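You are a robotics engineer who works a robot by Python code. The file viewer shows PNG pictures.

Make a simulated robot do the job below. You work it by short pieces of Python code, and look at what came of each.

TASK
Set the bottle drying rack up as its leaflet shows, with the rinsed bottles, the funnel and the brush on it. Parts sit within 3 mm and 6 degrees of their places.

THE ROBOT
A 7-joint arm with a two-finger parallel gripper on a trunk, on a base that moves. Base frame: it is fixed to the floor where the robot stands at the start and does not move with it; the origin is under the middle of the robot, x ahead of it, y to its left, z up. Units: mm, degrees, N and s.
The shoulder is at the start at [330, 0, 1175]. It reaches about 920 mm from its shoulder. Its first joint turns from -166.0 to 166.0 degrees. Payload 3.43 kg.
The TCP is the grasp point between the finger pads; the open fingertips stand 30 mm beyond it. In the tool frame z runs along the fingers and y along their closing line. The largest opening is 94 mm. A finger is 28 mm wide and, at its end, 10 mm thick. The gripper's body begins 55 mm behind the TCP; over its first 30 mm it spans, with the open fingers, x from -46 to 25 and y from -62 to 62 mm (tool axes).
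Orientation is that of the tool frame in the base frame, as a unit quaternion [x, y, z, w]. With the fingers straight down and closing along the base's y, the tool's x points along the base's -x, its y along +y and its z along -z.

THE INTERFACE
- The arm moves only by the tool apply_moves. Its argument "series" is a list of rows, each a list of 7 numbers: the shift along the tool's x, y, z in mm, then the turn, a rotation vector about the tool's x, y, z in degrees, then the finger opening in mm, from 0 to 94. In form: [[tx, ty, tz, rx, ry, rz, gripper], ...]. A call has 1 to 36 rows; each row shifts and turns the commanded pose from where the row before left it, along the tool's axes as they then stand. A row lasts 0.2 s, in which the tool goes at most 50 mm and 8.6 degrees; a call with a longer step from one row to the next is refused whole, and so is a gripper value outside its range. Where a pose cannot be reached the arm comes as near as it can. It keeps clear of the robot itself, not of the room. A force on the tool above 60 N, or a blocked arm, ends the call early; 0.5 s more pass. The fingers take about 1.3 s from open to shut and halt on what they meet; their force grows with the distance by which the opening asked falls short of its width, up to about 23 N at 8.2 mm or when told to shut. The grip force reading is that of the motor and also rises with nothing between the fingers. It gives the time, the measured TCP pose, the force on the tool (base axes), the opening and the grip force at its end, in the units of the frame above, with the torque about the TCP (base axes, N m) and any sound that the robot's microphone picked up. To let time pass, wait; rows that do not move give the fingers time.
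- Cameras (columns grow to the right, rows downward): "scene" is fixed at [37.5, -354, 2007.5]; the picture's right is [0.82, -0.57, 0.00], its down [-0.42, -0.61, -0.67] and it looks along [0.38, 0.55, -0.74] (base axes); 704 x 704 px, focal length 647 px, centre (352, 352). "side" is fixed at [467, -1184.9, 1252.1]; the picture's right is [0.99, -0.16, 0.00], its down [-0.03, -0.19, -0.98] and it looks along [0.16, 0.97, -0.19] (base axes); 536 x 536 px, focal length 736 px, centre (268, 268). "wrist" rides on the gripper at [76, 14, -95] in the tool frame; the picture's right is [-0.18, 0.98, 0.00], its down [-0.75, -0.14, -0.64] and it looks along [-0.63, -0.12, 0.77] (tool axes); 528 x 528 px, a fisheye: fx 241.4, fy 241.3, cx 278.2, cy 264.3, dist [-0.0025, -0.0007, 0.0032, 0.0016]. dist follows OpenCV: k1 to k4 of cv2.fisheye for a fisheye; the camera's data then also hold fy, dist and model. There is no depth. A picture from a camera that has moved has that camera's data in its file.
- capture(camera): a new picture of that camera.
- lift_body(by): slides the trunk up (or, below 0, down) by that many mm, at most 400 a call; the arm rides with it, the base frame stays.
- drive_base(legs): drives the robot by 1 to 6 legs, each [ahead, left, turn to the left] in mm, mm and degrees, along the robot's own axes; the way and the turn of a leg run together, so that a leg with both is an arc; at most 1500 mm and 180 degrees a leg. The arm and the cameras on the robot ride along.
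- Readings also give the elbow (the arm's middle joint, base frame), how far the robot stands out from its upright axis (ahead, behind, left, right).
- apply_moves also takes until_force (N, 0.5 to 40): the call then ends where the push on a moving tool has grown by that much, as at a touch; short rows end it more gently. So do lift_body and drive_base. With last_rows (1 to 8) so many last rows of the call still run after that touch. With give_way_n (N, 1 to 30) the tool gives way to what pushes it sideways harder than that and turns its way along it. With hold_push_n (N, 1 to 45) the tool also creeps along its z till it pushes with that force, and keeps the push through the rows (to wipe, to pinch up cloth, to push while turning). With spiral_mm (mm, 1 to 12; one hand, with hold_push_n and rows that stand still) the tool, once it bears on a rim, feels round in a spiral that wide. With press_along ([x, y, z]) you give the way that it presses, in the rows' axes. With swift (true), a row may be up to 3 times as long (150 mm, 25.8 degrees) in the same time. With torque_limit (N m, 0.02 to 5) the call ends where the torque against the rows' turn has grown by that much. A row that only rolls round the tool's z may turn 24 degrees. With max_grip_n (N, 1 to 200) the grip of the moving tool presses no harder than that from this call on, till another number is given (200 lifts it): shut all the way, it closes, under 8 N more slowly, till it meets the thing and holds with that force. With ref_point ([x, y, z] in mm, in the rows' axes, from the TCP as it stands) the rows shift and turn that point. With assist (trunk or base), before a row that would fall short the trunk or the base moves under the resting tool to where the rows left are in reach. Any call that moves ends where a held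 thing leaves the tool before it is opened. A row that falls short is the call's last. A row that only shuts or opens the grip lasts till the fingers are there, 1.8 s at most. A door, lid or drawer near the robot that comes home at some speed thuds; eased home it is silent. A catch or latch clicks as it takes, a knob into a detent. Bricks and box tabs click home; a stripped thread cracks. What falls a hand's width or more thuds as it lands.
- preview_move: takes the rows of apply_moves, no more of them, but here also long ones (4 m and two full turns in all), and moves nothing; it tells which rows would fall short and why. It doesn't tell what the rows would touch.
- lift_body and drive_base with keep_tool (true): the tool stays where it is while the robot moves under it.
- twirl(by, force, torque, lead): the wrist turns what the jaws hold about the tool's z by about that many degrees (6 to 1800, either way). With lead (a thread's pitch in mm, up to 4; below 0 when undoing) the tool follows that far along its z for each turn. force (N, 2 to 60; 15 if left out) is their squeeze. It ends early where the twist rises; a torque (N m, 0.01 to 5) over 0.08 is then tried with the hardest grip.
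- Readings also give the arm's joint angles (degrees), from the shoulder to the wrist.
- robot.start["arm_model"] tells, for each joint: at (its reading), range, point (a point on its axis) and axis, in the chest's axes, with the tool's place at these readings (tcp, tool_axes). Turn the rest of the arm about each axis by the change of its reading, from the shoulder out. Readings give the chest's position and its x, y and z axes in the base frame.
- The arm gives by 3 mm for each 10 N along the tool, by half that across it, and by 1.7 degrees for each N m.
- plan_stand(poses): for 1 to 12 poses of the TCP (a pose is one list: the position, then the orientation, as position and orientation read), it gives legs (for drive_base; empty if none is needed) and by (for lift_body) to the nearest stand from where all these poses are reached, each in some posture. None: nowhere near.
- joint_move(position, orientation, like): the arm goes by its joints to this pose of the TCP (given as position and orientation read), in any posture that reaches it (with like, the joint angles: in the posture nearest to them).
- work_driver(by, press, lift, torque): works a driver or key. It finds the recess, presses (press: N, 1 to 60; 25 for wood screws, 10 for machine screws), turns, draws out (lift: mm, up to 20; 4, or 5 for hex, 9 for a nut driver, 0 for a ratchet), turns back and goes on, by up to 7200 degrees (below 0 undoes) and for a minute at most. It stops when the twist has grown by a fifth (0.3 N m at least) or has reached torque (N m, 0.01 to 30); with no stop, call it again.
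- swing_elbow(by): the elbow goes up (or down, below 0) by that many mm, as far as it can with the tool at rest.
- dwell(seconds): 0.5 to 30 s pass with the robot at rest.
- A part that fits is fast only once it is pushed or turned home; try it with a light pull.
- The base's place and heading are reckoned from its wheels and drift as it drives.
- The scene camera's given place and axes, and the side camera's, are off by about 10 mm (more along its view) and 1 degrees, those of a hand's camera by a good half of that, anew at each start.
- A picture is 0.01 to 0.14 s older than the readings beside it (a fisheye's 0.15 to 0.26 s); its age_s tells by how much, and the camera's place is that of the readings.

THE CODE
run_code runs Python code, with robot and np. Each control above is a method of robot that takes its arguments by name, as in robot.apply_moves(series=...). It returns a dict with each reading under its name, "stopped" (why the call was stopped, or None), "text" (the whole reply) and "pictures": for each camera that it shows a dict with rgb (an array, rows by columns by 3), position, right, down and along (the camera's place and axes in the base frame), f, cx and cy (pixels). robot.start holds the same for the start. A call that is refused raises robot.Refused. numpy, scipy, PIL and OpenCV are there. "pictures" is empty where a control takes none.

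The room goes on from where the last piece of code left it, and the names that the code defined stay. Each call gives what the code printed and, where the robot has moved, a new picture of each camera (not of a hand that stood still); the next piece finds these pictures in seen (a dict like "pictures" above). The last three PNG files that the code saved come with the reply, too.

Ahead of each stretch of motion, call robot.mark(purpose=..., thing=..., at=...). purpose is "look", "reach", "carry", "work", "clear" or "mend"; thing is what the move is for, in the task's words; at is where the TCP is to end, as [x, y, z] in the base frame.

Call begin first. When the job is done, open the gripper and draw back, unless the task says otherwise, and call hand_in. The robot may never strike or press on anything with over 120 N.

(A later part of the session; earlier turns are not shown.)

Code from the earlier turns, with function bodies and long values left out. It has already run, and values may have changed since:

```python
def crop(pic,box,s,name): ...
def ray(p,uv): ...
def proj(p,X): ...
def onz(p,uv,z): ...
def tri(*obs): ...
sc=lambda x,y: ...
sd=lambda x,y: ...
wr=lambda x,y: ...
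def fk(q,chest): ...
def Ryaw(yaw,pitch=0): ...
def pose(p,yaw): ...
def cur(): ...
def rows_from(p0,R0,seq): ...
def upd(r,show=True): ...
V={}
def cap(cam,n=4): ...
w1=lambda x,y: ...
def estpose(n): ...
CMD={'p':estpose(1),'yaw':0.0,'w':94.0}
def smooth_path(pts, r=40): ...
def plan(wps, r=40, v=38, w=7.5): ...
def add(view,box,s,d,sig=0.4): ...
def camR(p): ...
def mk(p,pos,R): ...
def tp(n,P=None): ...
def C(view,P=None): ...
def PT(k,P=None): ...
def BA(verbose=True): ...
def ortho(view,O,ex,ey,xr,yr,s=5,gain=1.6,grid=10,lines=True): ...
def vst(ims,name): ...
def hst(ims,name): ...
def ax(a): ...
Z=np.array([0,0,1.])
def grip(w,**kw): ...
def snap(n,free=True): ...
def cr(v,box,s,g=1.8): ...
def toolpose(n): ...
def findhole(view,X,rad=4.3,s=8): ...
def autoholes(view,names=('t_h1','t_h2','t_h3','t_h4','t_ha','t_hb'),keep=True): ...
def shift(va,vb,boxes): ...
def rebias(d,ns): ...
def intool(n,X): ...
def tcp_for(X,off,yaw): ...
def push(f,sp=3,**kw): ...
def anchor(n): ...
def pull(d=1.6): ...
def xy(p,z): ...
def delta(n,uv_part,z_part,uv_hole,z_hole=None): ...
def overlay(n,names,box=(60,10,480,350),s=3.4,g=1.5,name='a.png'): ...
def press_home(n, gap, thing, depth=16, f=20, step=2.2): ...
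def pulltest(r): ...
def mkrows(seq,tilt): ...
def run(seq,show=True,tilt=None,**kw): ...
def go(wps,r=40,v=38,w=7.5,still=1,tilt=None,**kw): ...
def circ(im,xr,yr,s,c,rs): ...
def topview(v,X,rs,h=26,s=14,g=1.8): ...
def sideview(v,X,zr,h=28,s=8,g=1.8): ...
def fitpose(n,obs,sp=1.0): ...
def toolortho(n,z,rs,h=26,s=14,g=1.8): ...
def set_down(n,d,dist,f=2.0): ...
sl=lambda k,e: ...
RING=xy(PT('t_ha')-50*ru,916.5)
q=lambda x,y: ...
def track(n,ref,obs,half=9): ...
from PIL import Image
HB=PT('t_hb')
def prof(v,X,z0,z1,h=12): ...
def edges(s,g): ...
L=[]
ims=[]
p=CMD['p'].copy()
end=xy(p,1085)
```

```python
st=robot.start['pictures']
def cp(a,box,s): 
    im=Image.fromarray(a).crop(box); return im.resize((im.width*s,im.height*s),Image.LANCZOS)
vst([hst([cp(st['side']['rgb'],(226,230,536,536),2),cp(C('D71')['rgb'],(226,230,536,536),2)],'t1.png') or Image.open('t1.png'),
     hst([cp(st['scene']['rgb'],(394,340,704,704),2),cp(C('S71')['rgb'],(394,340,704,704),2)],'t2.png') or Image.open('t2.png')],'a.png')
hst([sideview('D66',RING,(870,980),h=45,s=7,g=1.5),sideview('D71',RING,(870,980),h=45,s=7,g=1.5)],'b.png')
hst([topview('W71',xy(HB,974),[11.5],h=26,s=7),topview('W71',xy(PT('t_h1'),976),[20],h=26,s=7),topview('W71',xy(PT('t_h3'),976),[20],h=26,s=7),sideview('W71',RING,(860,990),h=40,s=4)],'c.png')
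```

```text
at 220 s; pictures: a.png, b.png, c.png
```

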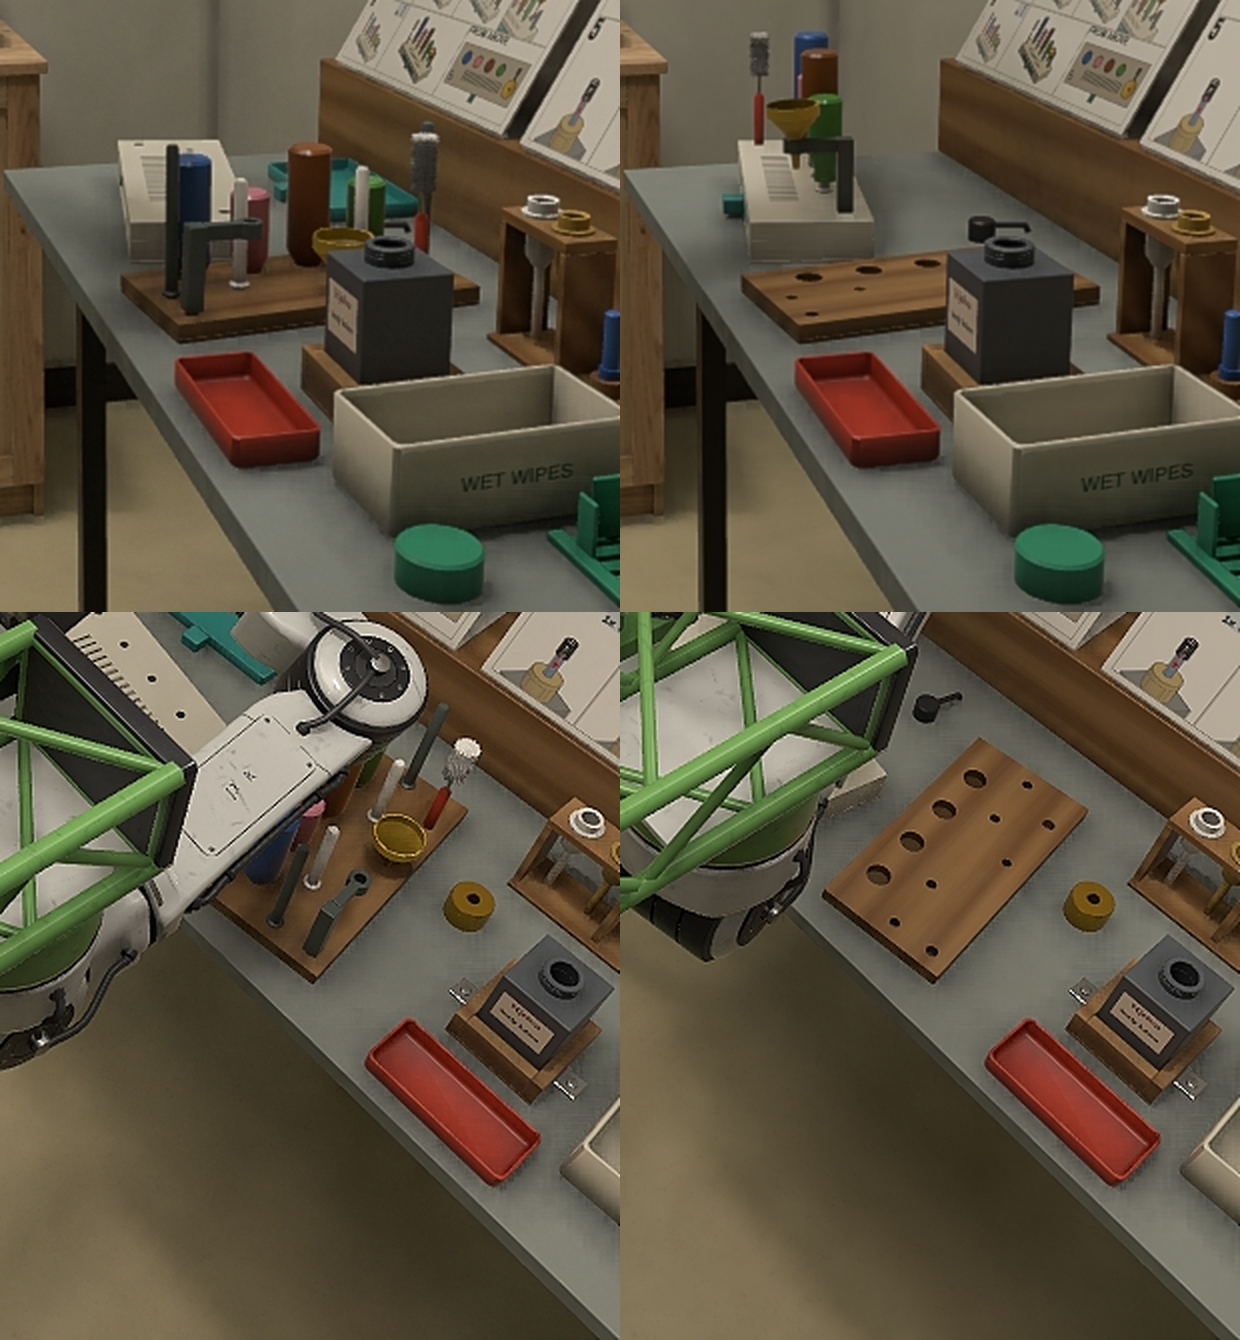

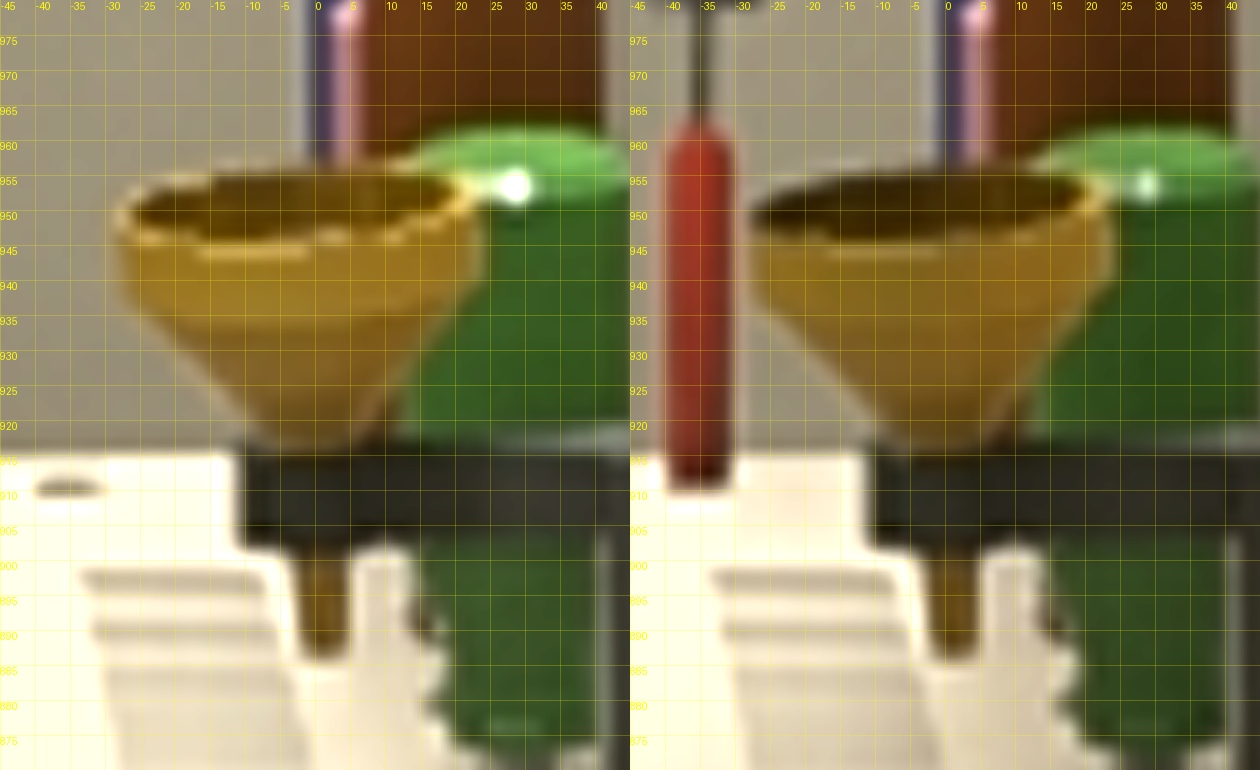

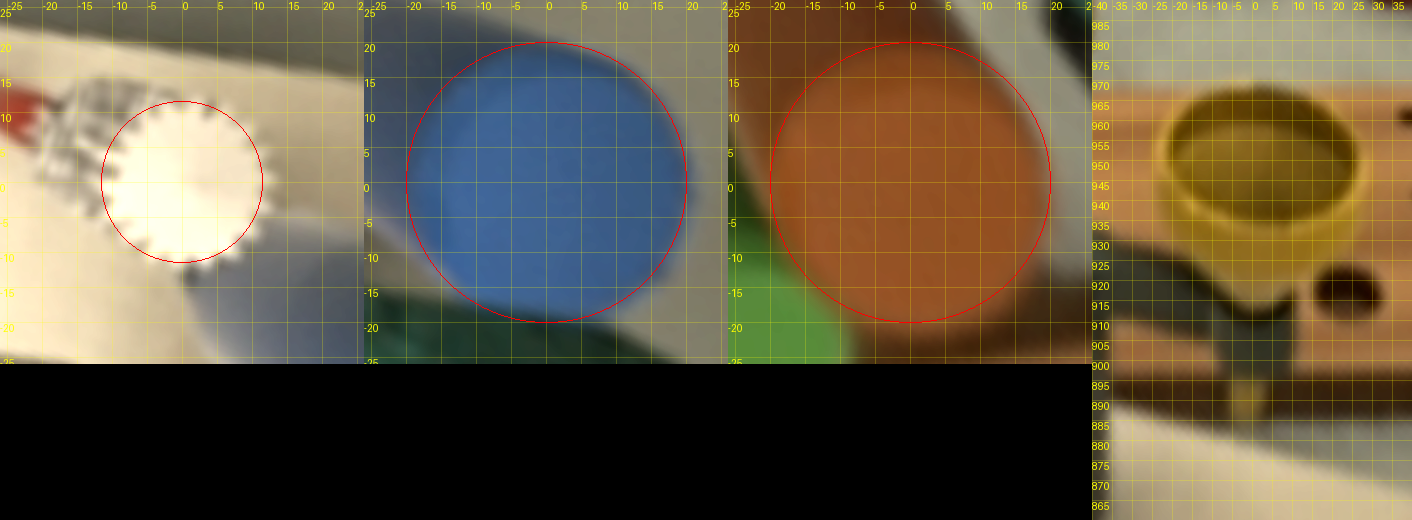

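Request:
hand_in()

```text
Handed in.
```

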